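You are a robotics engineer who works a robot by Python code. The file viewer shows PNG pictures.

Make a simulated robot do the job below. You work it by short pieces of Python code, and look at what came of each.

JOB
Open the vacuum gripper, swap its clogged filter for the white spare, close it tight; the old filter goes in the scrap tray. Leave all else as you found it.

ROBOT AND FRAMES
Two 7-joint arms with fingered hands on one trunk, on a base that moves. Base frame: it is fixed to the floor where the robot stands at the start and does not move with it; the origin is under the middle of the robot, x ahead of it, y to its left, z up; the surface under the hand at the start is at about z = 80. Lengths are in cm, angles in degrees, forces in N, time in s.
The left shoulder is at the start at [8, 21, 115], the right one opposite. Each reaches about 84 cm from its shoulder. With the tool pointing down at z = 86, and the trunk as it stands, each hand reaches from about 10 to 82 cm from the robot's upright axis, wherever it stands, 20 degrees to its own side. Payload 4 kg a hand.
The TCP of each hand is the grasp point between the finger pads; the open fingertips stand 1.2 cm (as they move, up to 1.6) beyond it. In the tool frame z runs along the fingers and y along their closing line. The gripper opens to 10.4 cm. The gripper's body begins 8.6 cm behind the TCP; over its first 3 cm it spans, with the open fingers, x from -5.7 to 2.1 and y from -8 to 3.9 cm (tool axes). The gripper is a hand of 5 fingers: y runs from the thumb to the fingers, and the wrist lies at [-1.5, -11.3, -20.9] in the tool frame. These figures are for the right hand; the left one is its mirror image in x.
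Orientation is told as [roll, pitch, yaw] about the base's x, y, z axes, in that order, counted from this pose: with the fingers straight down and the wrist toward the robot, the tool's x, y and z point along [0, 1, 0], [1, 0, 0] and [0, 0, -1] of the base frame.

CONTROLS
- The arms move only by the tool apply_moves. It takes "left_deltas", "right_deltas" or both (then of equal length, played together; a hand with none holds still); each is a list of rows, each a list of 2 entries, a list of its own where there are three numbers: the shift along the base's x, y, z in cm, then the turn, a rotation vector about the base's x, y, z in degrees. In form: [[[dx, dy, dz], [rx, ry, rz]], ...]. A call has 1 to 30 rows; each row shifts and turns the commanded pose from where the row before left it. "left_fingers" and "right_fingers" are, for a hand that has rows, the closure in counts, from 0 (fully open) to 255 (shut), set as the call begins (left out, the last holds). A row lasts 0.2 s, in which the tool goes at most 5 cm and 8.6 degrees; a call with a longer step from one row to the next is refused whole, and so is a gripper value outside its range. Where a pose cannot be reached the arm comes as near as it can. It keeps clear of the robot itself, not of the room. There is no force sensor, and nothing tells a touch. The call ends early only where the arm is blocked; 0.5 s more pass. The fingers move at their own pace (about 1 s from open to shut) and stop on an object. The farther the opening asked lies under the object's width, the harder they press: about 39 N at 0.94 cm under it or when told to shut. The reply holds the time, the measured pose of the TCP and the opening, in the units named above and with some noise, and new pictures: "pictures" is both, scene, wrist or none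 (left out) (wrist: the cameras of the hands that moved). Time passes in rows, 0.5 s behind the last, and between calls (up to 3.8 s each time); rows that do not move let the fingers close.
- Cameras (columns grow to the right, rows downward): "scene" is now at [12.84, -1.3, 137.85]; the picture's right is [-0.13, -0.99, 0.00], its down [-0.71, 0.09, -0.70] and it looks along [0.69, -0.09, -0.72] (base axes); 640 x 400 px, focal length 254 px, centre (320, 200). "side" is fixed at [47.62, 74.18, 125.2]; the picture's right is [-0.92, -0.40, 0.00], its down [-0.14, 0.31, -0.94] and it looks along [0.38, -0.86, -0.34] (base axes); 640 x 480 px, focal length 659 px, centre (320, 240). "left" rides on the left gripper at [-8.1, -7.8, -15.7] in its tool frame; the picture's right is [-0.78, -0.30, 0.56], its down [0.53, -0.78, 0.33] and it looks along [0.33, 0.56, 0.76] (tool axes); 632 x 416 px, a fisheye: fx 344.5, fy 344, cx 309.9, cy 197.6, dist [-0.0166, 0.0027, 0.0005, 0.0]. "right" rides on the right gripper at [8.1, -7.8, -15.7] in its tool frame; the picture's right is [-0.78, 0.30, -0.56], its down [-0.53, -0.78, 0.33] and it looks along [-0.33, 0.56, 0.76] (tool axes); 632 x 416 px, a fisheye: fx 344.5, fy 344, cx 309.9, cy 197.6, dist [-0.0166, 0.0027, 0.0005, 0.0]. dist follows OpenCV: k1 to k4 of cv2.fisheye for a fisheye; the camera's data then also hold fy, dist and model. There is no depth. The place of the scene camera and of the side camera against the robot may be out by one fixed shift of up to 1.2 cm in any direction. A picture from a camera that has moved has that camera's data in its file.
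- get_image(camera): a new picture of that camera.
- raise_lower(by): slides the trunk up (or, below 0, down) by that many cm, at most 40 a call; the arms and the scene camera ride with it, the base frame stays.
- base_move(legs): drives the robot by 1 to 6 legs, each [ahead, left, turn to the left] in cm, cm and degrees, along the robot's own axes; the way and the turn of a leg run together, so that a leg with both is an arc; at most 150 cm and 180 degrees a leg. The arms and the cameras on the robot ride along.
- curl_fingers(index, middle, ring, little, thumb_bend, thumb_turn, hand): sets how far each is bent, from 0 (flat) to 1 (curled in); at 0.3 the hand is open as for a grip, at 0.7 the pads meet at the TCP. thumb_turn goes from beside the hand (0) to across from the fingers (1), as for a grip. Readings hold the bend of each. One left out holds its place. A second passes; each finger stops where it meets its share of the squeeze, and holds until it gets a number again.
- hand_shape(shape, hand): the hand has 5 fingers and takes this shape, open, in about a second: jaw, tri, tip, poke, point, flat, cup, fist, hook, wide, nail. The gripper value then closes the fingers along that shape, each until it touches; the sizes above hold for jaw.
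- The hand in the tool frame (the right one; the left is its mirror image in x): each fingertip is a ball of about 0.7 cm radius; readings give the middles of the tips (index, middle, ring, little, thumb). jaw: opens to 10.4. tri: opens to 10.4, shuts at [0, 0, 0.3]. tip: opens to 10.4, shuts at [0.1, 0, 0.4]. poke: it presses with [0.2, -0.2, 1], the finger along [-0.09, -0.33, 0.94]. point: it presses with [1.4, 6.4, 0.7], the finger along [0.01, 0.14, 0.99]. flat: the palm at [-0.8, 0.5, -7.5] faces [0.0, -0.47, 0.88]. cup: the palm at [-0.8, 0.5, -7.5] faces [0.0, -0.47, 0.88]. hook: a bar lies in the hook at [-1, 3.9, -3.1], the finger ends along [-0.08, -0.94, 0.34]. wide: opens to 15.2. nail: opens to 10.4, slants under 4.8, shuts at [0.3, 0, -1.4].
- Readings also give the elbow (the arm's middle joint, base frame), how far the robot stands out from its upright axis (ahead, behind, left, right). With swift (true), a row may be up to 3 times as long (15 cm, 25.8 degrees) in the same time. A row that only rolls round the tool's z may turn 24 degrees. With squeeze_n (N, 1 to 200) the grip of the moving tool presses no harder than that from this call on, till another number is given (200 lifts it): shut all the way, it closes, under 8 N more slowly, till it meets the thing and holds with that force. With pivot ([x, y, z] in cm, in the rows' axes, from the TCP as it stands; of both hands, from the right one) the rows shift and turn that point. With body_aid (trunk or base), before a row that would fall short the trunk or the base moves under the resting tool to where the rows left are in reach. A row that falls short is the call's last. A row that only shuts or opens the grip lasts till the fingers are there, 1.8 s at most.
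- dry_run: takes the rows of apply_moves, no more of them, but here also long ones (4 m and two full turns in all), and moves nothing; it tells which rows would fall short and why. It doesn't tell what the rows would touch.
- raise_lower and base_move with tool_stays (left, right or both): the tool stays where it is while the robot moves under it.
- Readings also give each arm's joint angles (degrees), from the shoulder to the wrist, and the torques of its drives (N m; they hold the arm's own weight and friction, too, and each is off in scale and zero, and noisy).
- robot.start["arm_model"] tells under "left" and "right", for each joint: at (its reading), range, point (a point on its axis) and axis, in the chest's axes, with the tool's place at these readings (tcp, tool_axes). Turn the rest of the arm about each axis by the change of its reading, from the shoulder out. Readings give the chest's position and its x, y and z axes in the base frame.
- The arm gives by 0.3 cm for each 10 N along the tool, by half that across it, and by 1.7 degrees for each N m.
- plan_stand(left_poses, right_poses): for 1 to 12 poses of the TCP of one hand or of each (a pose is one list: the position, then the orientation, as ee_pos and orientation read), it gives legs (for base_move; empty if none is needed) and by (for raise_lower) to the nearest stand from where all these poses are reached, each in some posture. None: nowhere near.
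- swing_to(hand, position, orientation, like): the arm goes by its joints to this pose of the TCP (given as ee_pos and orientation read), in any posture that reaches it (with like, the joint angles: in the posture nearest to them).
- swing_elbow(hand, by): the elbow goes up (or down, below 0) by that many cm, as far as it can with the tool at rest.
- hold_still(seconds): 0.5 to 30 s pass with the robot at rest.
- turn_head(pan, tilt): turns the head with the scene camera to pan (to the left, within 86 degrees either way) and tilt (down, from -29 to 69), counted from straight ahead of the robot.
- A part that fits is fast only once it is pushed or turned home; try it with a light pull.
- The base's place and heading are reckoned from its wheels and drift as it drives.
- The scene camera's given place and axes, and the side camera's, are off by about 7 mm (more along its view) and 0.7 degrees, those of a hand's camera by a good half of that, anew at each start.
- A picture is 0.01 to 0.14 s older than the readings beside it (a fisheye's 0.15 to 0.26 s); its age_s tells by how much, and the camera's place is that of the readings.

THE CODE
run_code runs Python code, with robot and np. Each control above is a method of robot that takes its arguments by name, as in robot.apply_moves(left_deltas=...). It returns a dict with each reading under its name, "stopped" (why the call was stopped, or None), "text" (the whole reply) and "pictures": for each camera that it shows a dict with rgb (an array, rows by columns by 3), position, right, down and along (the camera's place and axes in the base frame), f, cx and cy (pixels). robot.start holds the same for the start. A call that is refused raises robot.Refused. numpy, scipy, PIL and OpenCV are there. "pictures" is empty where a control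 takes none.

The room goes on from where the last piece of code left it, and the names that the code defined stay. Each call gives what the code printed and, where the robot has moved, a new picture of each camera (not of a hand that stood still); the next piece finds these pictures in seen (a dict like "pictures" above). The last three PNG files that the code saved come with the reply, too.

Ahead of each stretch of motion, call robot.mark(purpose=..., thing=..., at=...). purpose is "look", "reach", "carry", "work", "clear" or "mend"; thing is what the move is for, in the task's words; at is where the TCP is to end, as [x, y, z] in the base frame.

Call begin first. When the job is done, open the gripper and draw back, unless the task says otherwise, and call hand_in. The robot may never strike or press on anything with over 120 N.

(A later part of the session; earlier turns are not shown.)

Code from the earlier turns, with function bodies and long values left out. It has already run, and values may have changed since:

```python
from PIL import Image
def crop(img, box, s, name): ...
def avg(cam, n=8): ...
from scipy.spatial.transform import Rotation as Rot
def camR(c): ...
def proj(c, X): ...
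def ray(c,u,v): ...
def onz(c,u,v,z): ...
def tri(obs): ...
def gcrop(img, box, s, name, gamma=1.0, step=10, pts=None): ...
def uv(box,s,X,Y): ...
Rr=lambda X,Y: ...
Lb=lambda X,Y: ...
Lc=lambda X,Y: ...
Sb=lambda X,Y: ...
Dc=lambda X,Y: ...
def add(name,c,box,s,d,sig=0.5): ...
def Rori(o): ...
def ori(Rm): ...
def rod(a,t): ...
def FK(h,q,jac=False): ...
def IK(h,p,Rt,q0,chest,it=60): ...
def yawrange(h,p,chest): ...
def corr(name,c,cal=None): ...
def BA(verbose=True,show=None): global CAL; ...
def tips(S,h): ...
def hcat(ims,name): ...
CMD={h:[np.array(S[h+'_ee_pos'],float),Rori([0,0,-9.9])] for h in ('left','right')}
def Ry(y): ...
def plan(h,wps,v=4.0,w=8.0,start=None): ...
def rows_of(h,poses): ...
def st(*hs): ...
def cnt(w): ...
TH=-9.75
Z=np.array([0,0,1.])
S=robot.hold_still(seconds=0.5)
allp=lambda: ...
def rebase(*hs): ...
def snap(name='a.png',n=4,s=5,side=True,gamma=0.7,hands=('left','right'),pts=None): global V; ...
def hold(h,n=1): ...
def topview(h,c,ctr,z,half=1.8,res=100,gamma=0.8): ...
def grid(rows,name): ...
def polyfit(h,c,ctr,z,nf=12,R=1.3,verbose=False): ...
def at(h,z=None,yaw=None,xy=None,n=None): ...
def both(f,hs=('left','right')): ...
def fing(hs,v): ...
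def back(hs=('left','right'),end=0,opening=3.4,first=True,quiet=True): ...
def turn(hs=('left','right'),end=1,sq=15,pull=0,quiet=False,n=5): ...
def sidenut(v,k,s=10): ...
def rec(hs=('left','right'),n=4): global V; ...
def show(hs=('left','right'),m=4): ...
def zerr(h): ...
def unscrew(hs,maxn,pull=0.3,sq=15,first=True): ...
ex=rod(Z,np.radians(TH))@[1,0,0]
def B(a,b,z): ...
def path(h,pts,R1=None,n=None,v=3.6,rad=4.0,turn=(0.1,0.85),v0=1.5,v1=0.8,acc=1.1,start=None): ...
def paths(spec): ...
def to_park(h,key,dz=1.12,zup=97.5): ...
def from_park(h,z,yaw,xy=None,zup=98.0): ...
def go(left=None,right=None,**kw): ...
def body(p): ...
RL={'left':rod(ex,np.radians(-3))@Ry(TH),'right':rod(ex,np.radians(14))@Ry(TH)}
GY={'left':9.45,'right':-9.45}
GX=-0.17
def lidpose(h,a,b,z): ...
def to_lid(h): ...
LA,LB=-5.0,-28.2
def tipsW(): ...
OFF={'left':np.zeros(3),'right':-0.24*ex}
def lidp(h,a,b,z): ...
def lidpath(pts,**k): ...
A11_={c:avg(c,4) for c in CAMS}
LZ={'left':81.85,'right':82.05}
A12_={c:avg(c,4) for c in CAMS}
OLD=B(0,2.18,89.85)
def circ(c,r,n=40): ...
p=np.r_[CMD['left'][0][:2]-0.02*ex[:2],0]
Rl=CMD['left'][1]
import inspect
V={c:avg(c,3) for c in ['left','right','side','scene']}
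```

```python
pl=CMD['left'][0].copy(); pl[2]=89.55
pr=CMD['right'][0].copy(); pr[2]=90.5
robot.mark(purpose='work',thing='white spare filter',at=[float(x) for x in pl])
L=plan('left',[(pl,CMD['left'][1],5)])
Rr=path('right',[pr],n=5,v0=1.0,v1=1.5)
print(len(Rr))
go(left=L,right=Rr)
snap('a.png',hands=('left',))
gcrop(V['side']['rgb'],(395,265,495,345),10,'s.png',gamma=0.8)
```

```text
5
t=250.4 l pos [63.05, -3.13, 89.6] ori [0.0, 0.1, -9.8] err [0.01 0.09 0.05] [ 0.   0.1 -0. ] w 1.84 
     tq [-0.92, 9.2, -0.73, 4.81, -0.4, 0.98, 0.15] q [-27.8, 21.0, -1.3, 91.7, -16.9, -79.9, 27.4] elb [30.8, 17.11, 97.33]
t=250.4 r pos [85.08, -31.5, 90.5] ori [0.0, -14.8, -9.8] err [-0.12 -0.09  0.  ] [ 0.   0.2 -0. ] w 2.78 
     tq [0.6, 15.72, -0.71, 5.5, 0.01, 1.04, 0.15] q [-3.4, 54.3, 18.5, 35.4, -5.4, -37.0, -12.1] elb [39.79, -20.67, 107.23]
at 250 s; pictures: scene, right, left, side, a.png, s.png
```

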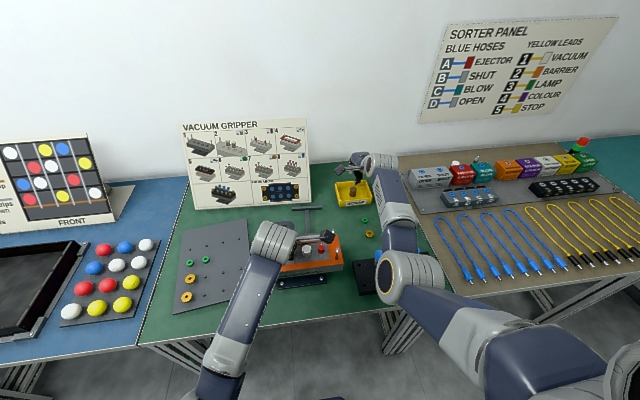

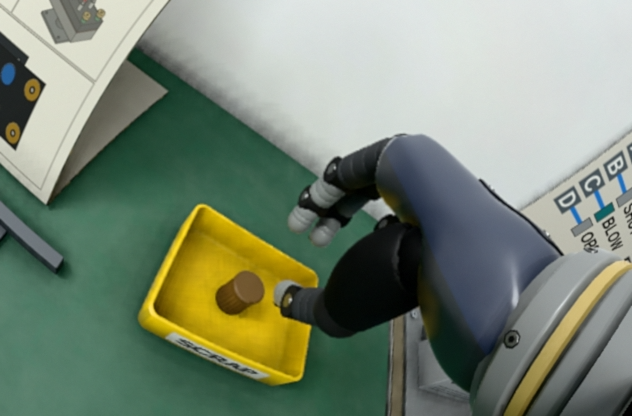

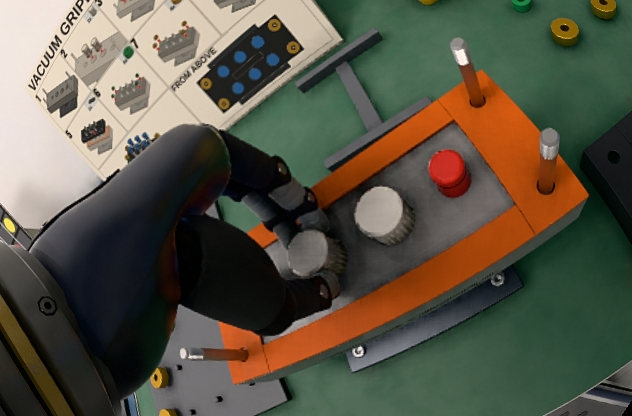

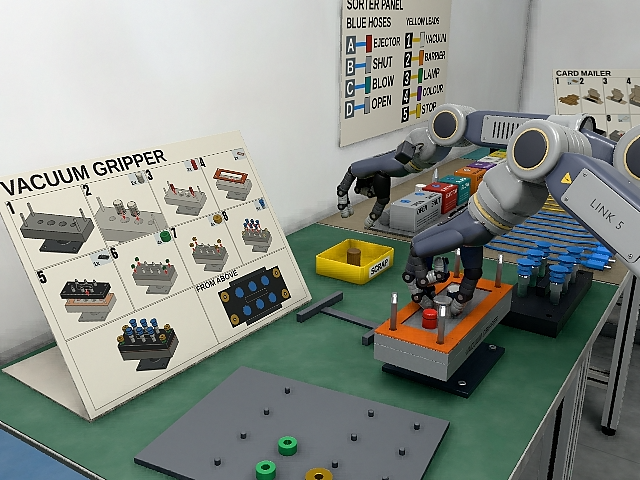

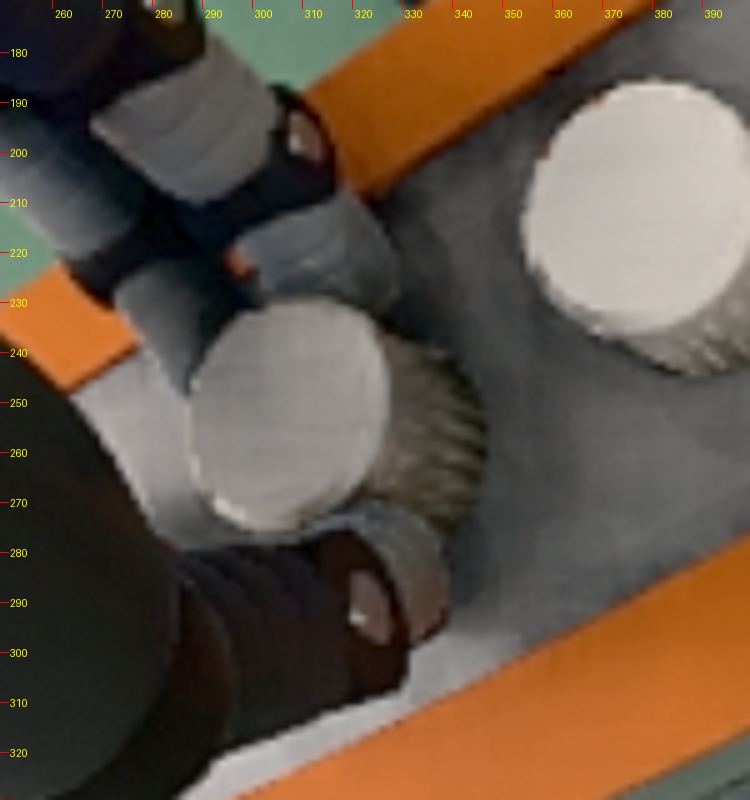

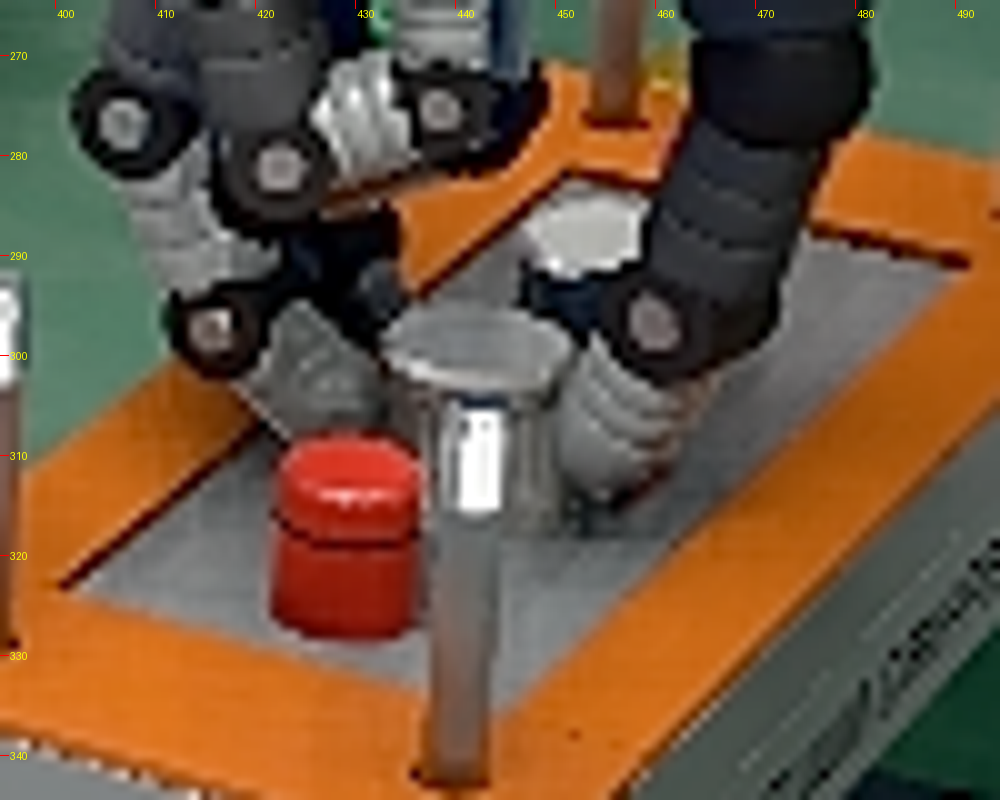

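```python
print(OLD, [np.round(lidp(h,LA,LB,LZ[h]),2) for h in ('left','right')], GX, GY, OFF)
print([np.round(Rot.from_matrix(RL[h]@Ry(TH).T).as_rotvec(degrees=True),1) for h in RL])
cs=corr('side',V['side'])
gcrop(V['side']['rgb'],(395,265,495,345),10,'s0.png',gamma=0.8,pts=proj(cs,circ(OLD,1.0)))
pl=CMD['left'][0].copy(); pl[2]=89.25
robot.mark(purpose='work',thing='white spare filter',at=[float(x) for x in pl])
go(left=plan('left',[(pl,CMD['left'][1],3)]))
snap('a.png',hands=('left',),pts=circ(OLD,1.0))
gcrop(V['side']['rgb'],(395,265,495,345),10,'s.png',gamma=0.8,pts=proj(cs,circ(OLD,1.0)))
```

```text
[63.05591768 -3.22732008 89.85      ] [array([ 54.42, -22.98,  81.85]), array([ 50.98, -41.57,  82.05])] -0.17 {'left': 9.45, 'right': -9.45} {'left': array([0., 0., 0.]), 'right': array([-0.23653345,  0.04064388, -0.        ])}
[array([-3. ,  0.5,  0. ]), array([13.8, -2.4,  0. ])]
t=251.5 l pos [62.96, -3.16, 89.32] ori [0.1, 0.1, -9.8] err [-0.08  0.06  0.07] [ 0.1  0.1 -0.1] w 1.92 
     tq [-0.4, 8.17, -0.63, 3.6, -0.33, 0.61, 0.09] q [-27.8, 20.8, -1.3, 91.5, -17.0, -79.5, 27.5] elb [30.64, 17.42, 97.25]
at 251 s; pictures: scene, side, s0.png, a.png, s.png
```

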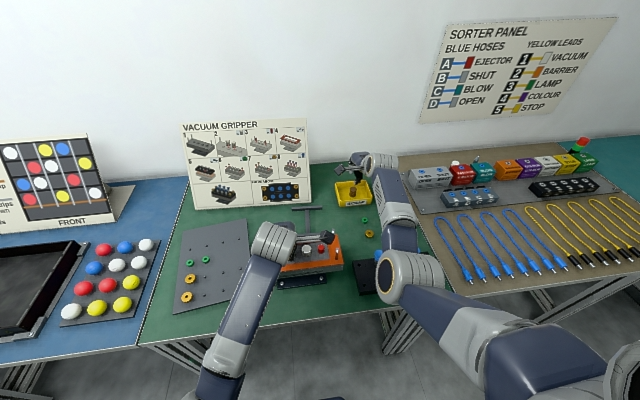

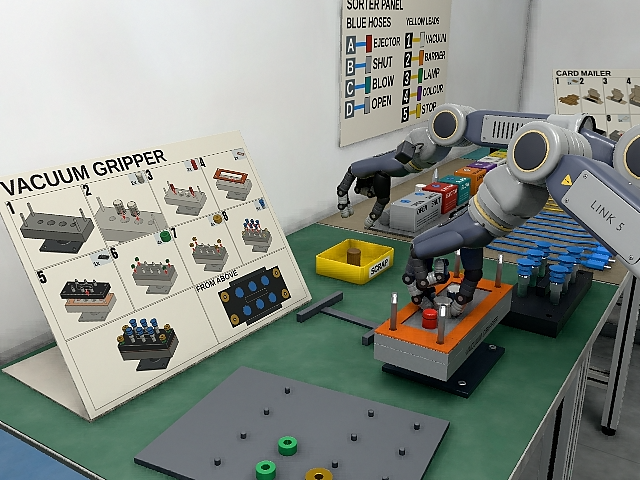

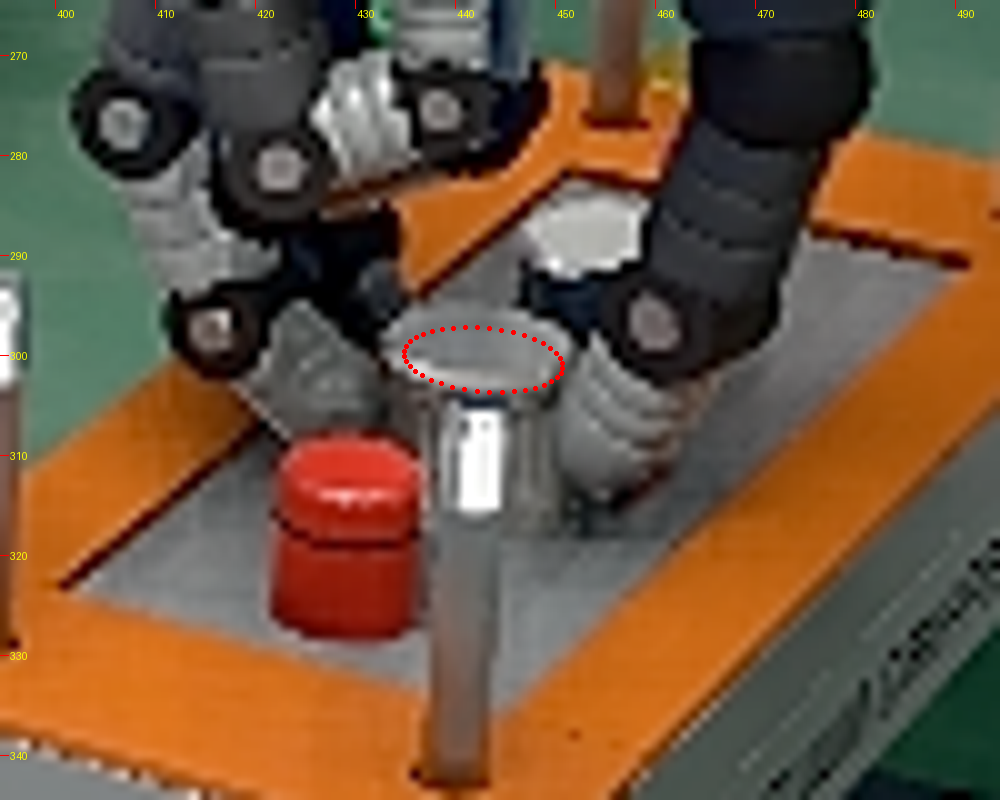

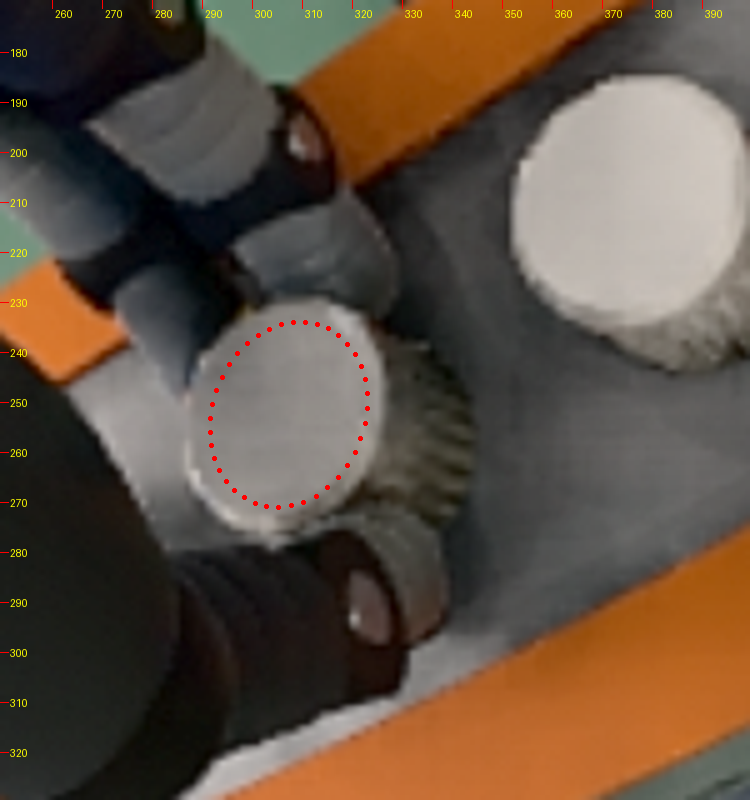

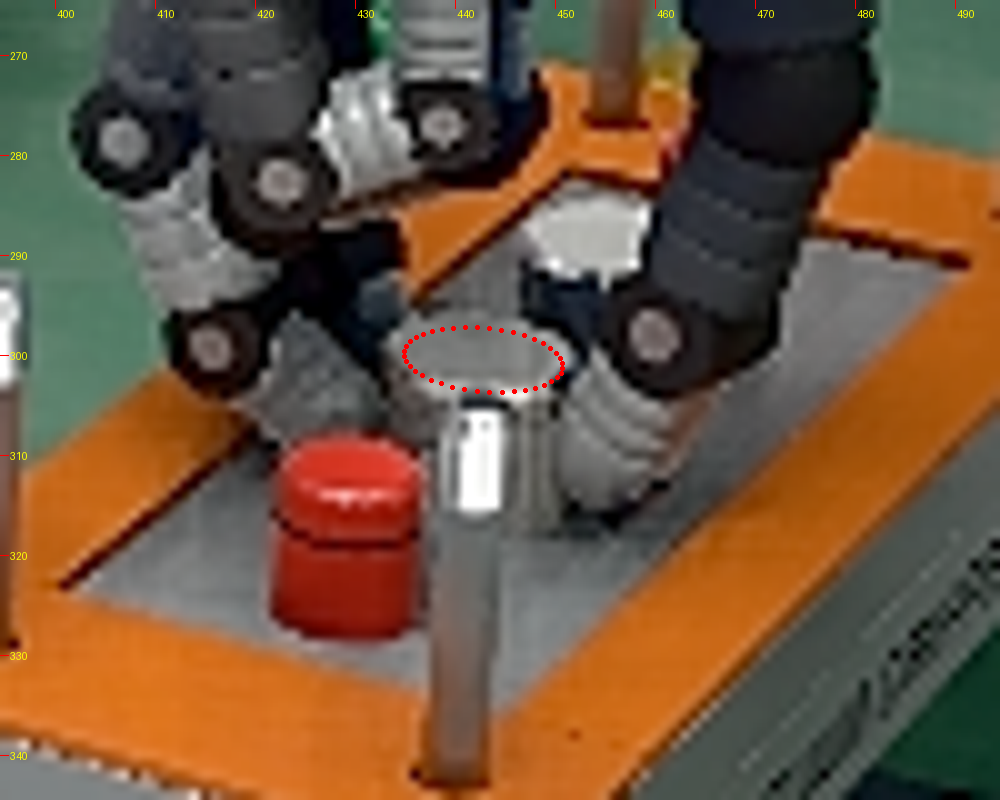

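```python
pl=CMD['left'][0].copy(); pl[2]=89.1
robot.mark(purpose='work',thing='white spare filter',at=[float(x) for x in pl])
go(left=plan('left',[(pl,CMD['left'][1],1)]))
snap('a0.png',hands=('left',),pts=circ(OLD,1.0),n=3)
gcrop(V['side']['rgb'],(395,265,495,345),10,'s0.png',gamma=0.8,pts=proj(cs,circ(OLD,1.0)))
pr=lidp('right',LA,LB,LZ['right']+9.0)
Rr=path('right',[np.r_[78,-33,94.5],np.r_[pr[:2]+[3,0.3],94.5],pr],RL['right'],v=4.0,rad=5)
print(len(Rr)); go(right=Rr,dry=True)
```

```text
t=251.9 l pos [62.97, -3.14, 89.29] ori [0.1, 0.0, -9.8] err [-0.07  0.08  0.19] [ 0.1 -0.  -0. ] w 1.88 
     tq [0.04, 6.79, -0.4, 2.73, -0.34, 0.48, 0.13] q [-27.8, 20.7, -1.3, 91.5, -16.9, -79.3, 27.5] elb [30.98, 17.79, 97.3]
13
every row is in reach
right fingertips at the last pose, as now bent (base frame): [[53.2, -40.9, 90.9], [53.1, -42.6, 90.5], [49.7, -45.1, 95.8], [49.4, -46.3, 96.2], [48.8, -41.1, 90.8]]
at 252 s; pictures: scene, side, a0.png, s.png, s0.png
```

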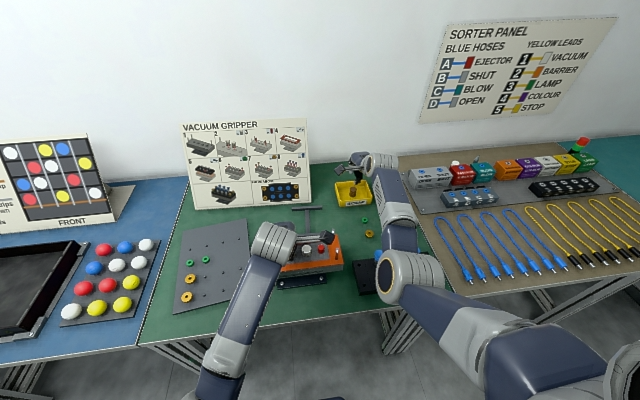

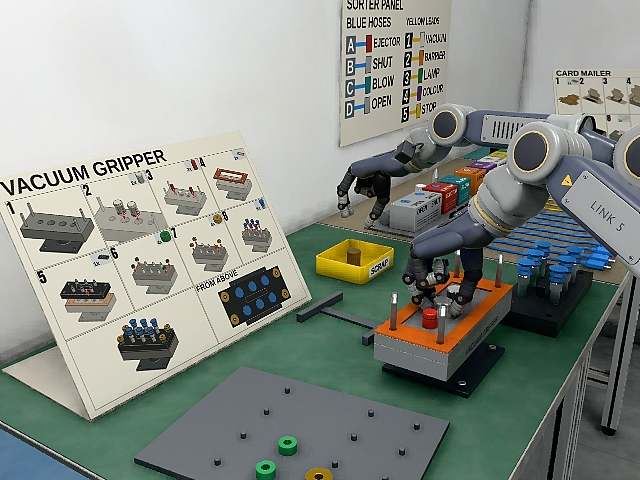

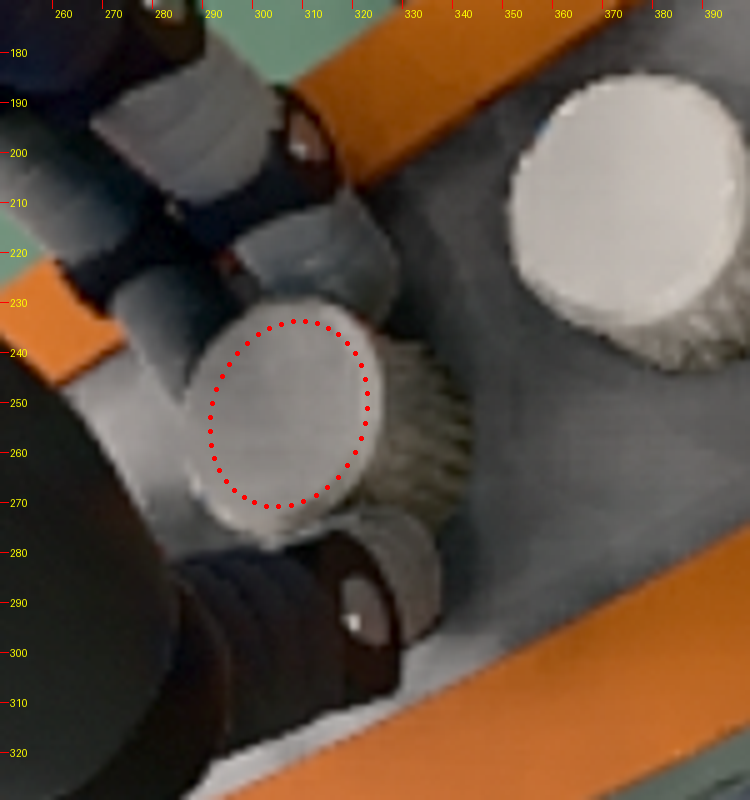

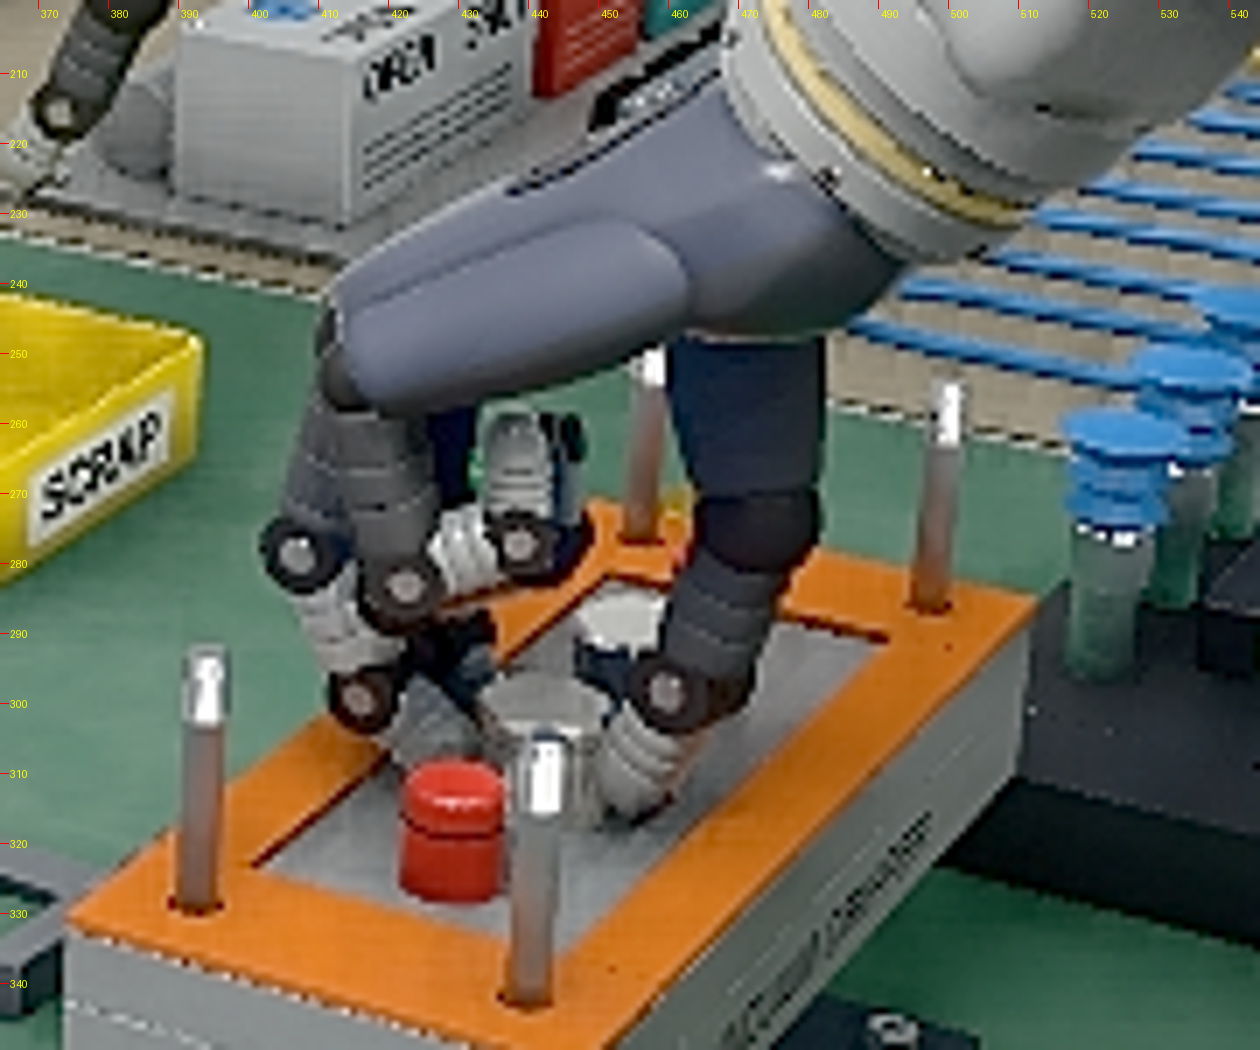

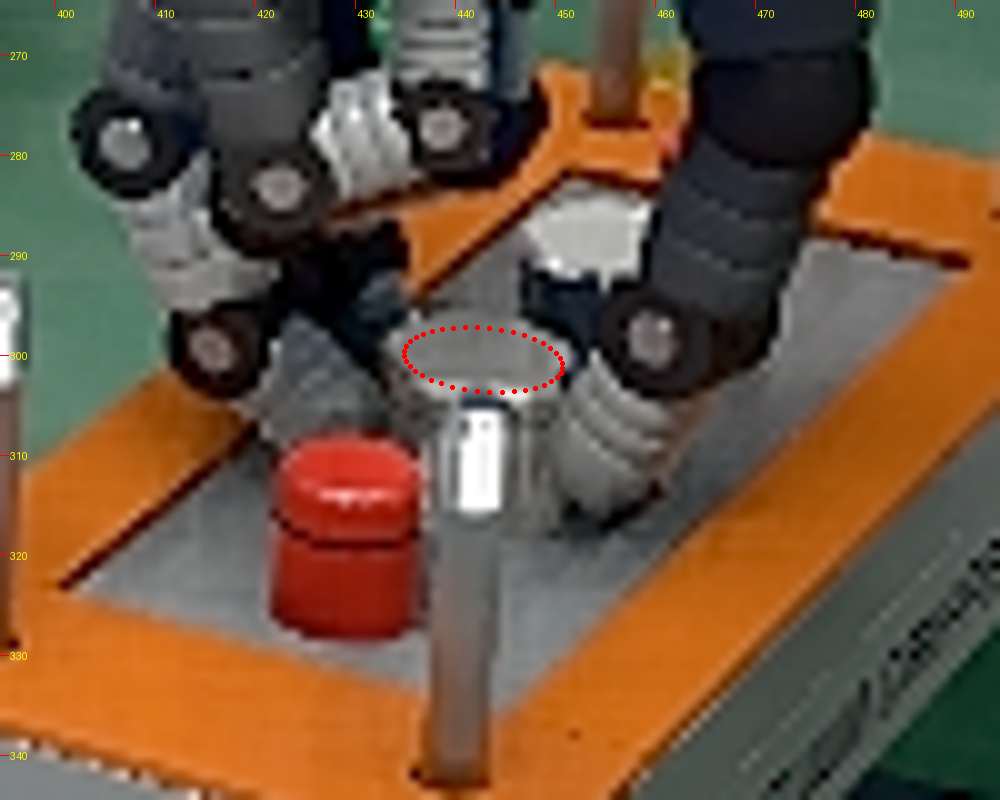

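```python
pl=lidp('left',LA,LB,LZ['left']+10.5); pr=lidp('right',LA,LB,LZ['right']+10.5)
p0=CMD['left'][0]
L=hold('left',1)+path('left',[np.r_[p0[:2],97.5],np.r_[pl[:2],97.5],pl],RL['left'],v=3.8,rad=[3.0,3.0],turn=(0.4,0.9),v0=1.0)
Rr=path('right',[np.r_[78,-33,94.5],np.r_[pr[:2]+[3,0.3],94.5],pr],RL['right'],v=4.0,rad=5,n=len(L))
print(len(L),len(Rr),[np.round(p,1).tolist() for p,_ in L])
go(left=L,right=Rr,dry=True)
robot.mark(purpose='reach',thing='lid of the vacuum gripper',at=[float(x) for x in pl])
go(left=L,right=Rr,lf=cnt(3.0),rf=0)
V={c:avg(c,4) for c in ['left','right','side']}
O2=B(0,-2.18,89.85)
gcrop(V['side']['rgb'],(395,255,505,345),10,'s.png',gamma=0.8,pts=np.r_[proj(cs,circ(OLD,1.0)),proj(cs,circ(O2,1.0))])
```

```text
13 13 [[63.0, -3.2, 89.1], [63.0, -3.2, 90.4], [63.0, -3.2, 92.7], [62.9, -3.5, 96.1], [61.6, -6.5, 97.5], [60.1, -10.0, 97.5], [58.6, -13.4, 97.5], [57.1, -16.9, 97.5], [55.7, -20.1, 97.5], [54.6, -22.5, 96.7], [54.4, -23.0, 94.7], [54.4, -23.0, 93.2], [54.4, -23.0, 92.4]]
every row is in reach
left fingertips at the last pose, as now bent (base frame): [[55.9, -24.1, 92.0], [56.0, -22.3, 91.9], [54.4, -20.1, 98.7], [54.5, -18.8, 99.1], [52.7, -22.7, 92.0]]
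right fingertips at the last pose, as now bent (base frame): [[53.3, -40.9, 92.4], [53.1, -42.6, 91.9], [49.7, -45.1, 97.3], [49.4, -46.3, 97.7], [48.9, -41.1, 92.2]]
t=255.6 l pos [54.34, -23.08, 92.37] ori [-3.0, 0.1, -9.5] err [-0.08 -0.1   0.02] [0.  0.1 0.2] w 2.95 
     tq [-0.71, 12.98, -0.56, 4.65, -0.6, 0.62, 0.09] q [-49.5, 40.1, -8.7, 69.0, -23.6, -85.6, 55.7] elb [33.34, 7.42, 101.69]
t=255.6 r pos [51.14, -41.58, 92.73] ori [14.1, 0.0, -9.6] err [ 0.16 -0.01  0.18] [ 0.1 -0.   0.1] w 10.39 
     tq [0.08, 8.99, -1.4, 4.46, 0.62, 0.4, 0.18] q [15.6, 24.5, 33.3, 95.3, 22.7, -98.4, -37.1] elb [27.1, -22.21, 98.05]
at 256 s; pictures: scene, right, left, side, s.png
```

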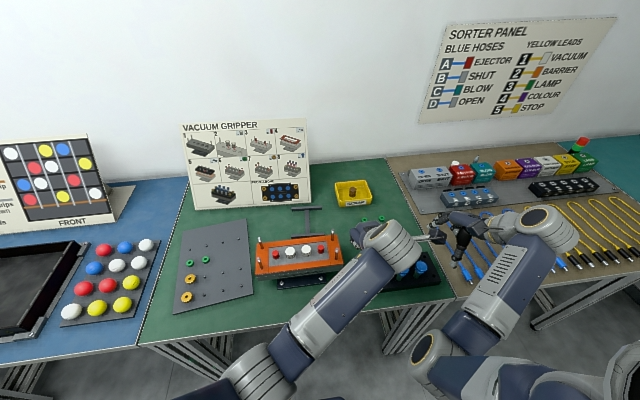

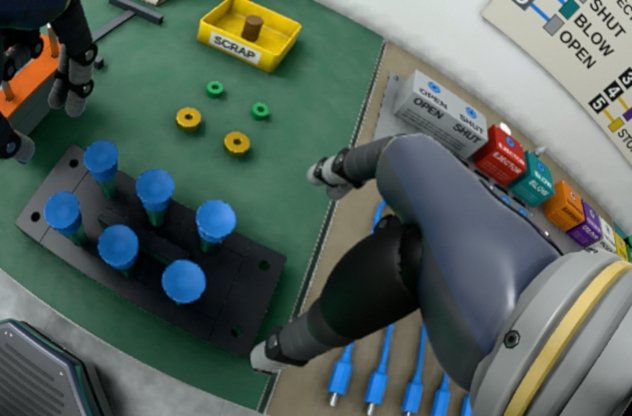

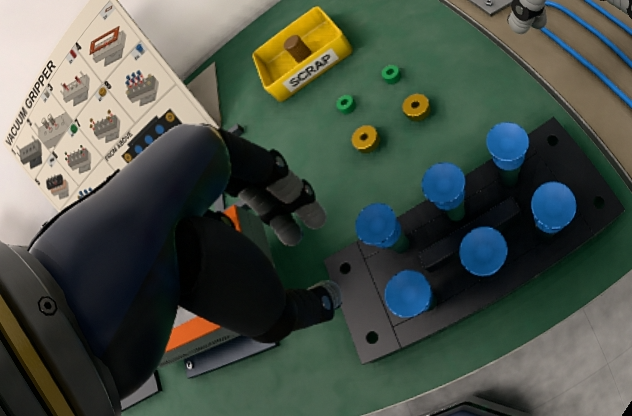

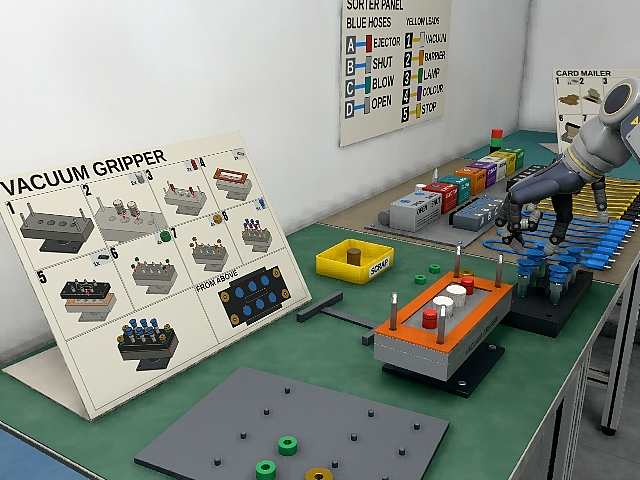

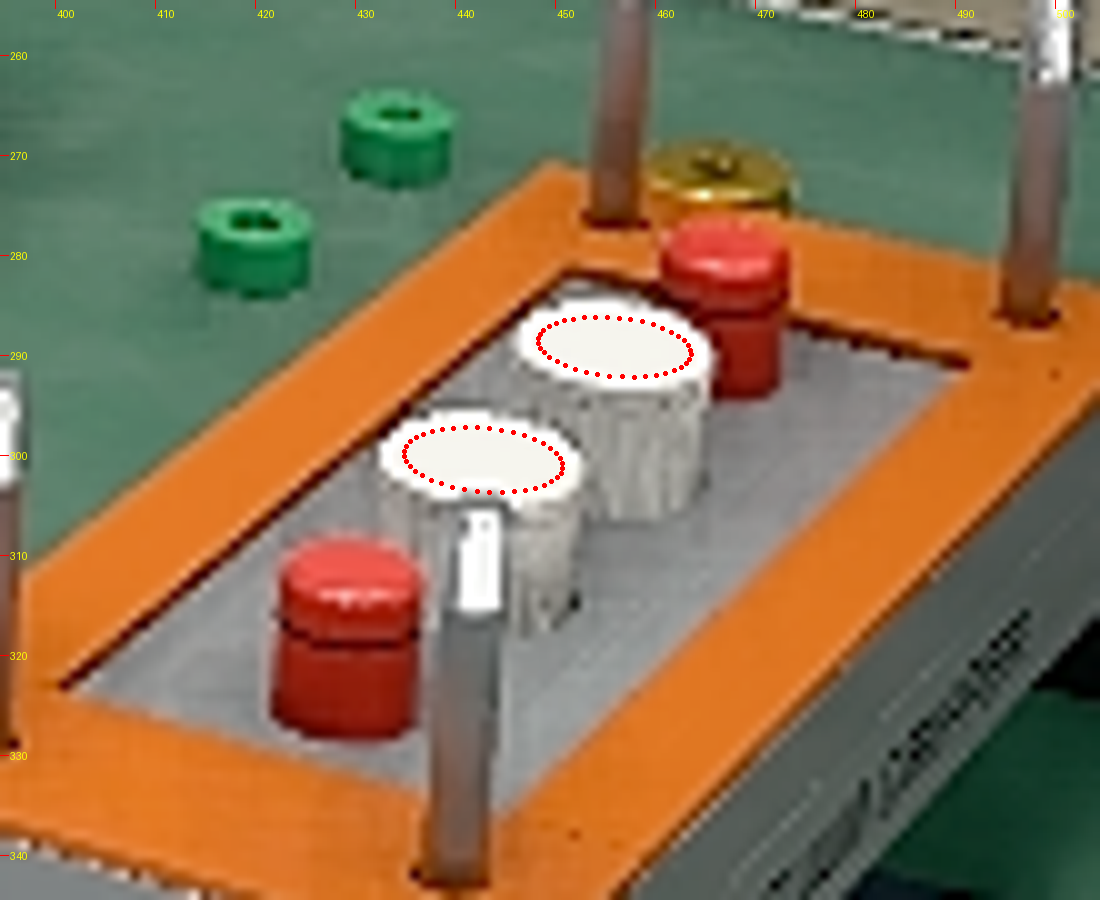

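```python
VF_done=V
tg={h:lidp(h,LA,LB,LZ[h]+2.7) for h in ('left','right')}
robot.mark(purpose='reach',thing='lid of the vacuum gripper',at=[float(x) for x in lidp('left',LA,LB,LZ['left'])])
go(**paths({h:(([tg[h]],RL[h]),dict(v=2.0,v0=0.8)) for h in tg}),lf=0,rf=0)
V={c:avg(c,4) for c in ['left','right','side']}
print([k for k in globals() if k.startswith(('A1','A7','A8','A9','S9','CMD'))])
print(type(A12_), A12_.keys() if isinstance(A12_,dict) else None)
for h in ('left','right'):
    print(h, tips(S,h)[[0,1,4]].round(2).tolist(), [np.round(body(p),2).tolist() for p in tips(S,h)[[0,1,4]]])
hcat([gcrop(V['left']['rgb'],(200,100,480,400),3,None,gamma=0.6,step=20),gcrop(V['right']['rgb'],(130,100,410,400),3,None,gamma=0.6,step=20)],'a.png')
hcat([gcrop(A12_['left']['rgb'],(200,100,480,400),3,None,gamma=0.6,step=20),gcrop(A12_['right']['rgb'],(130,100,410,400),3,None,gamma=0.6,step=20)],'b.png')
for h in ('left','right'): print(h,V[h]['position'],A12_[h]['position'],A11_[h]['position'])
```

```text
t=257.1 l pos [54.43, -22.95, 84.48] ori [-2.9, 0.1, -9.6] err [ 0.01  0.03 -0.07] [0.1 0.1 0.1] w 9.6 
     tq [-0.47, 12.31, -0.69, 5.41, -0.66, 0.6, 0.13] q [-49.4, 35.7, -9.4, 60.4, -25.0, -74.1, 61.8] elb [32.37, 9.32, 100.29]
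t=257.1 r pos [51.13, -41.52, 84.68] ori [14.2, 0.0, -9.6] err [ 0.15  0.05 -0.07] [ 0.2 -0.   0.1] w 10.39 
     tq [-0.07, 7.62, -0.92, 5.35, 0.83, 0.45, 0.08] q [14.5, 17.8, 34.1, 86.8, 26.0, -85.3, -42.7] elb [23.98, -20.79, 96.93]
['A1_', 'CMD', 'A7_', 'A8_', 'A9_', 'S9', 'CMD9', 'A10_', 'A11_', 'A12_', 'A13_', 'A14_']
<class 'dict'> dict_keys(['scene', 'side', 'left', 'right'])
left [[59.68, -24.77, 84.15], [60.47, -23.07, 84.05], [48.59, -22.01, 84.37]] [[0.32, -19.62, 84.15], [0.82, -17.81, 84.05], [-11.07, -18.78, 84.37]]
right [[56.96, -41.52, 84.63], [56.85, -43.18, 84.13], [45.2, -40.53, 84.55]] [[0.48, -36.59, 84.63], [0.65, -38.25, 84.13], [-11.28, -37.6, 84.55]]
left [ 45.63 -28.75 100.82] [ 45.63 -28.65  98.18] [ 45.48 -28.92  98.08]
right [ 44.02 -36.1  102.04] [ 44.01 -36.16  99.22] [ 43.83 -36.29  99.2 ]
at 259 s; pictures: scene, right, left, side, a.png, b.png
```

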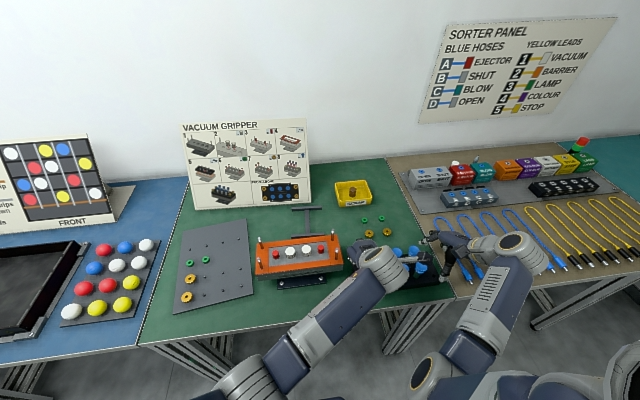

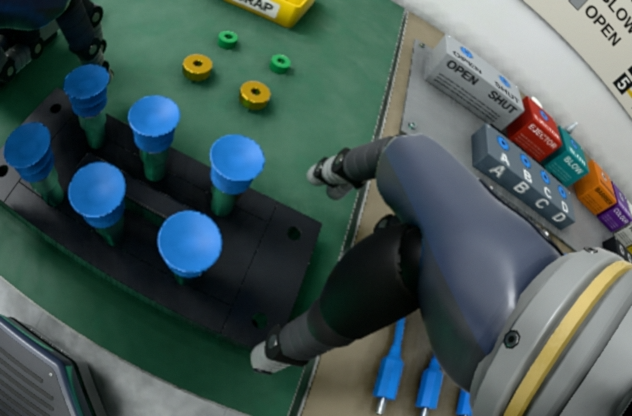

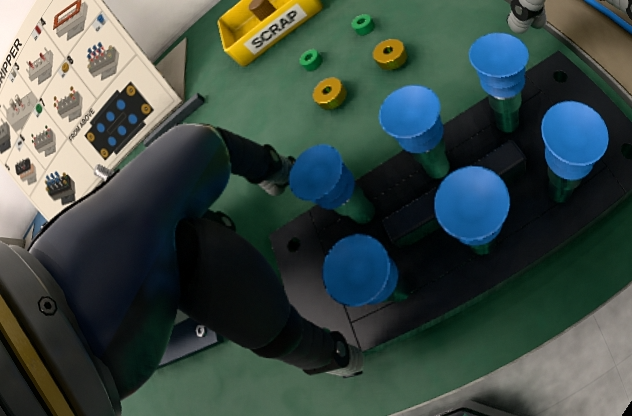

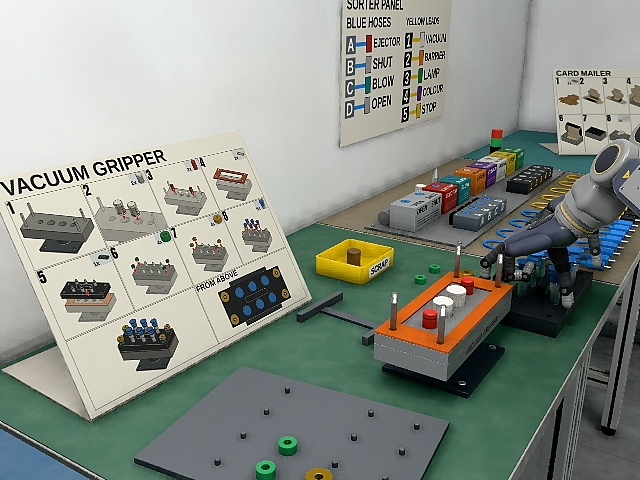

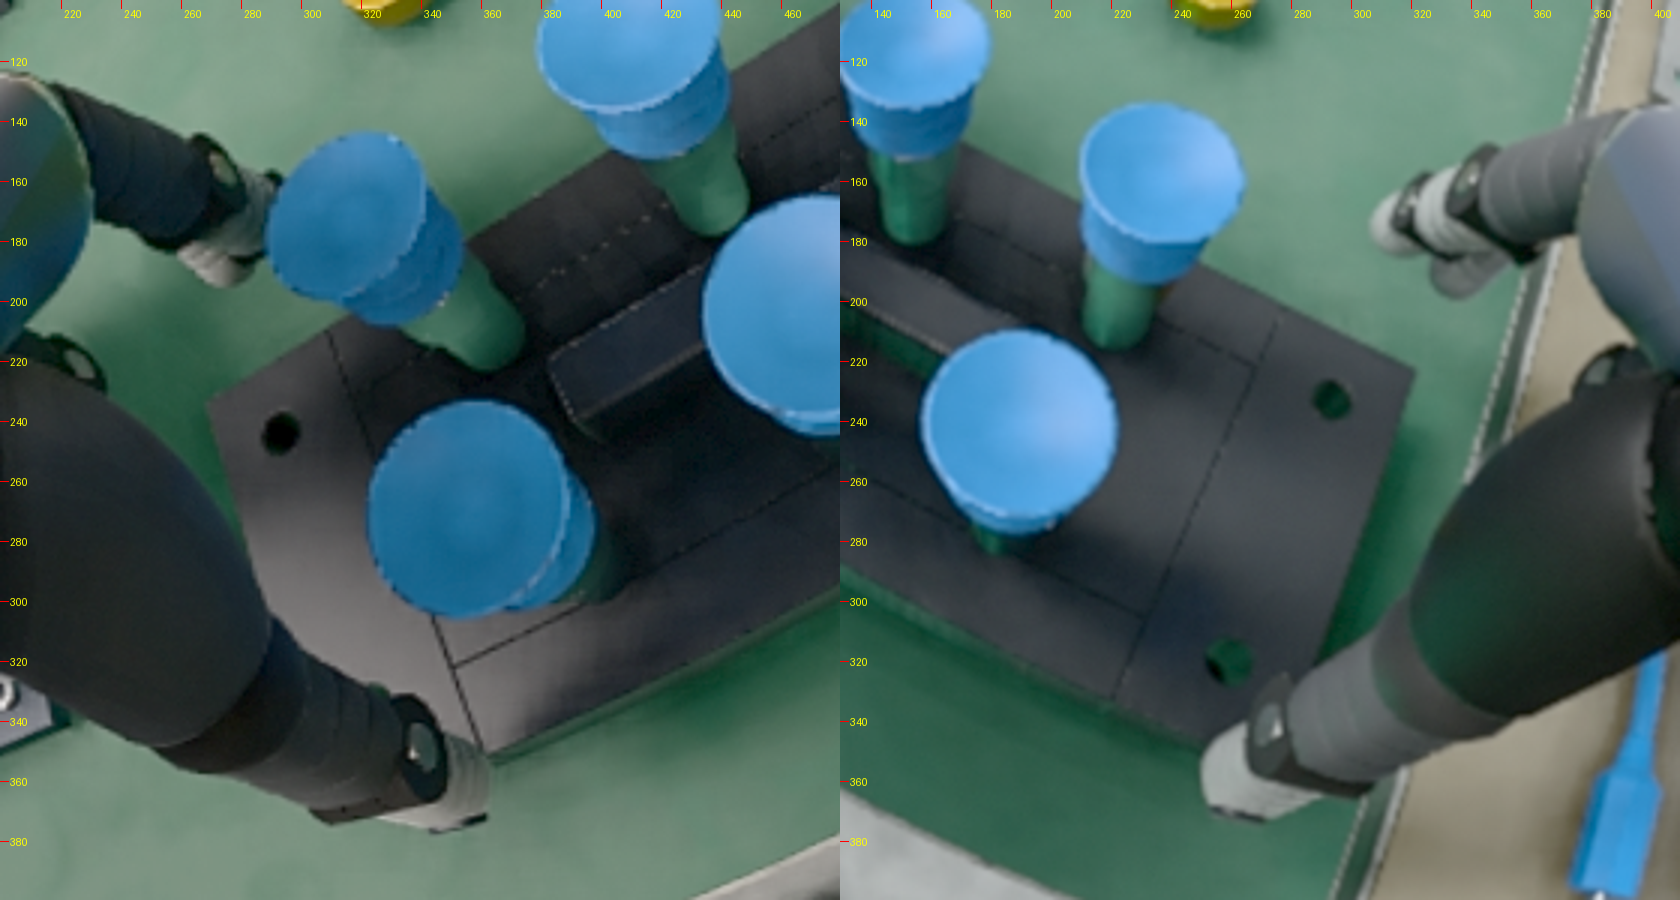

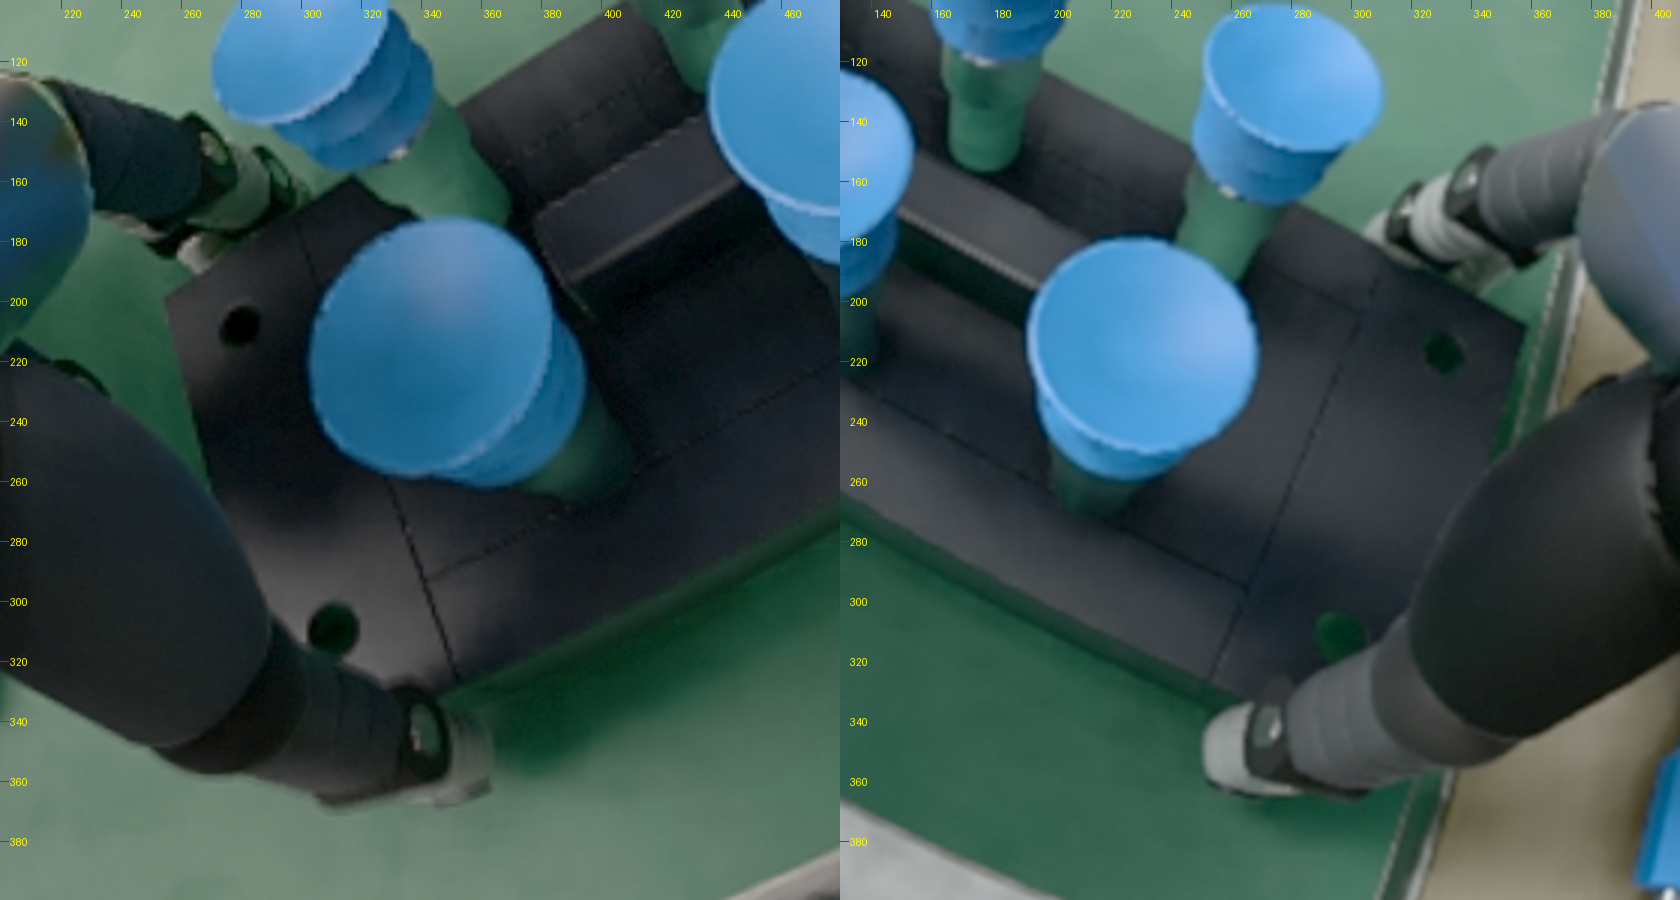

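```python
r=robot.get_image(camera='left'); print([k for k in r.keys()]); print(r.get('left_grip_width'), r.get('left_fingertips'))
zl=82.68
def bo(h,c,u,z): return np.round(body(onz(corr(h,c),np.array(u,float),z)),2)
print('now  L',bo('left',V['left'],uv((200,100),3,281,433),zl),' R',bo('right',V['right'],uv((130,100),3,1331-840,400),zl),bo('right',V['right'],uv((130,100),3,1229-840,662),zl))
print('A12  L',bo('left',A12_['left'],uv((200,100),3,239,326),zl),bo('left',A12_['left'],uv((200,100),3,333,628),zl),' R',bo('right',A12_['right'],uv((130,100),3,1443-840,353),zl),bo('right',A12_['right'],uv((130,100),3,1340-840,637),zl))
for h in ('left','right'): print(h,np.round(body(V[h]['position']),2),np.round(body(A12_[h]['position']),2),np.round(body(A11_[h]['position']),2))
```

```text
['stopped', 'text', 'taken', 'pictures']
None None
Traceback (most recent call last):
  File "code69", line 4, in <module>
    print('now  L',bo('left',V['left'],uv((200,100),3,281,433),zl),' R',bo('right',V['right'],uv((130,100),3,1331-840,400),zl),bo('right',V['right'],uv((130,100),3,1229-840,662),zl))
                   ~~^^^^^^^^^^^^^^^^^^^^^^^^^^^^^^^^^^^^^^^^^^^^^
  File "code69", line 3, in bo
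    def bo(h,c,u,z): return np.round(body(onz(corr(h,c),np.array(u,float),z)),2)
                                          ~~~^^^^^^^^^^^^^^^^^^^^^^^^^^^^^^^
TypeError: onz() missing 1 required positional argument: 'z'
at 261 s; pictures: none, as the robot has not moved
```

```python
def bo(h,c,u,z): return np.round(body(onz(corr(h,c),u[0],u[1],z)),2)
print('now  L',bo('left',V['left'],uv((200,100),3,281,433),zl),' R',bo('right',V['right'],uv((130,100),3,1331-840,400),zl),bo('right',V['right'],uv((130,100),3,1229-840,662),zl))
print('A12  L',bo('left',A12_['left'],uv((200,100),3,239,326),zl),bo('left',A12_['left'],uv((200,100),3,333,628),zl),' R',bo('right',A12_['right'],uv((130,100),3,1443-840,353),zl),bo('right',A12_['right'],uv((130,100),3,1340-840,637),zl))
for h in ('left','right'): print(h,np.round(body(V[h]['position']),2),np.round(body(A12_[h]['position']),2),np.round(body(A11_[h]['position']),2))
V2={c:avg(c,3) for c in ['left']}
hcat([gcrop(V['left']['rgb'],(200,100,380,260),4,None,gamma=0.6,step=20),gcrop(V2['left']['rgb'],(200,100,380,260),4,None,gamma=0.6,step=20)],'a.png')
```

```text
now  L [ -2.9  -16.87  82.68]  R [ -3.07 -36.83  82.68] [ -9.3  -36.84  82.68]
A12  L [ -1.94 -17.97  82.68] [ -8.15 -17.89  82.68]  R [ -2.6  -38.34  82.68] [ -8.79 -38.19  82.68]
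left [-12.85 -25.93 100.82] [-12.87 -25.83  98.18] [-12.97 -26.12  98.08]
right [-13.19 -33.44 102.04] [-13.19 -33.5   99.22] [-13.35 -33.66  99.2 ]
at 263 s; pictures: a.png
```

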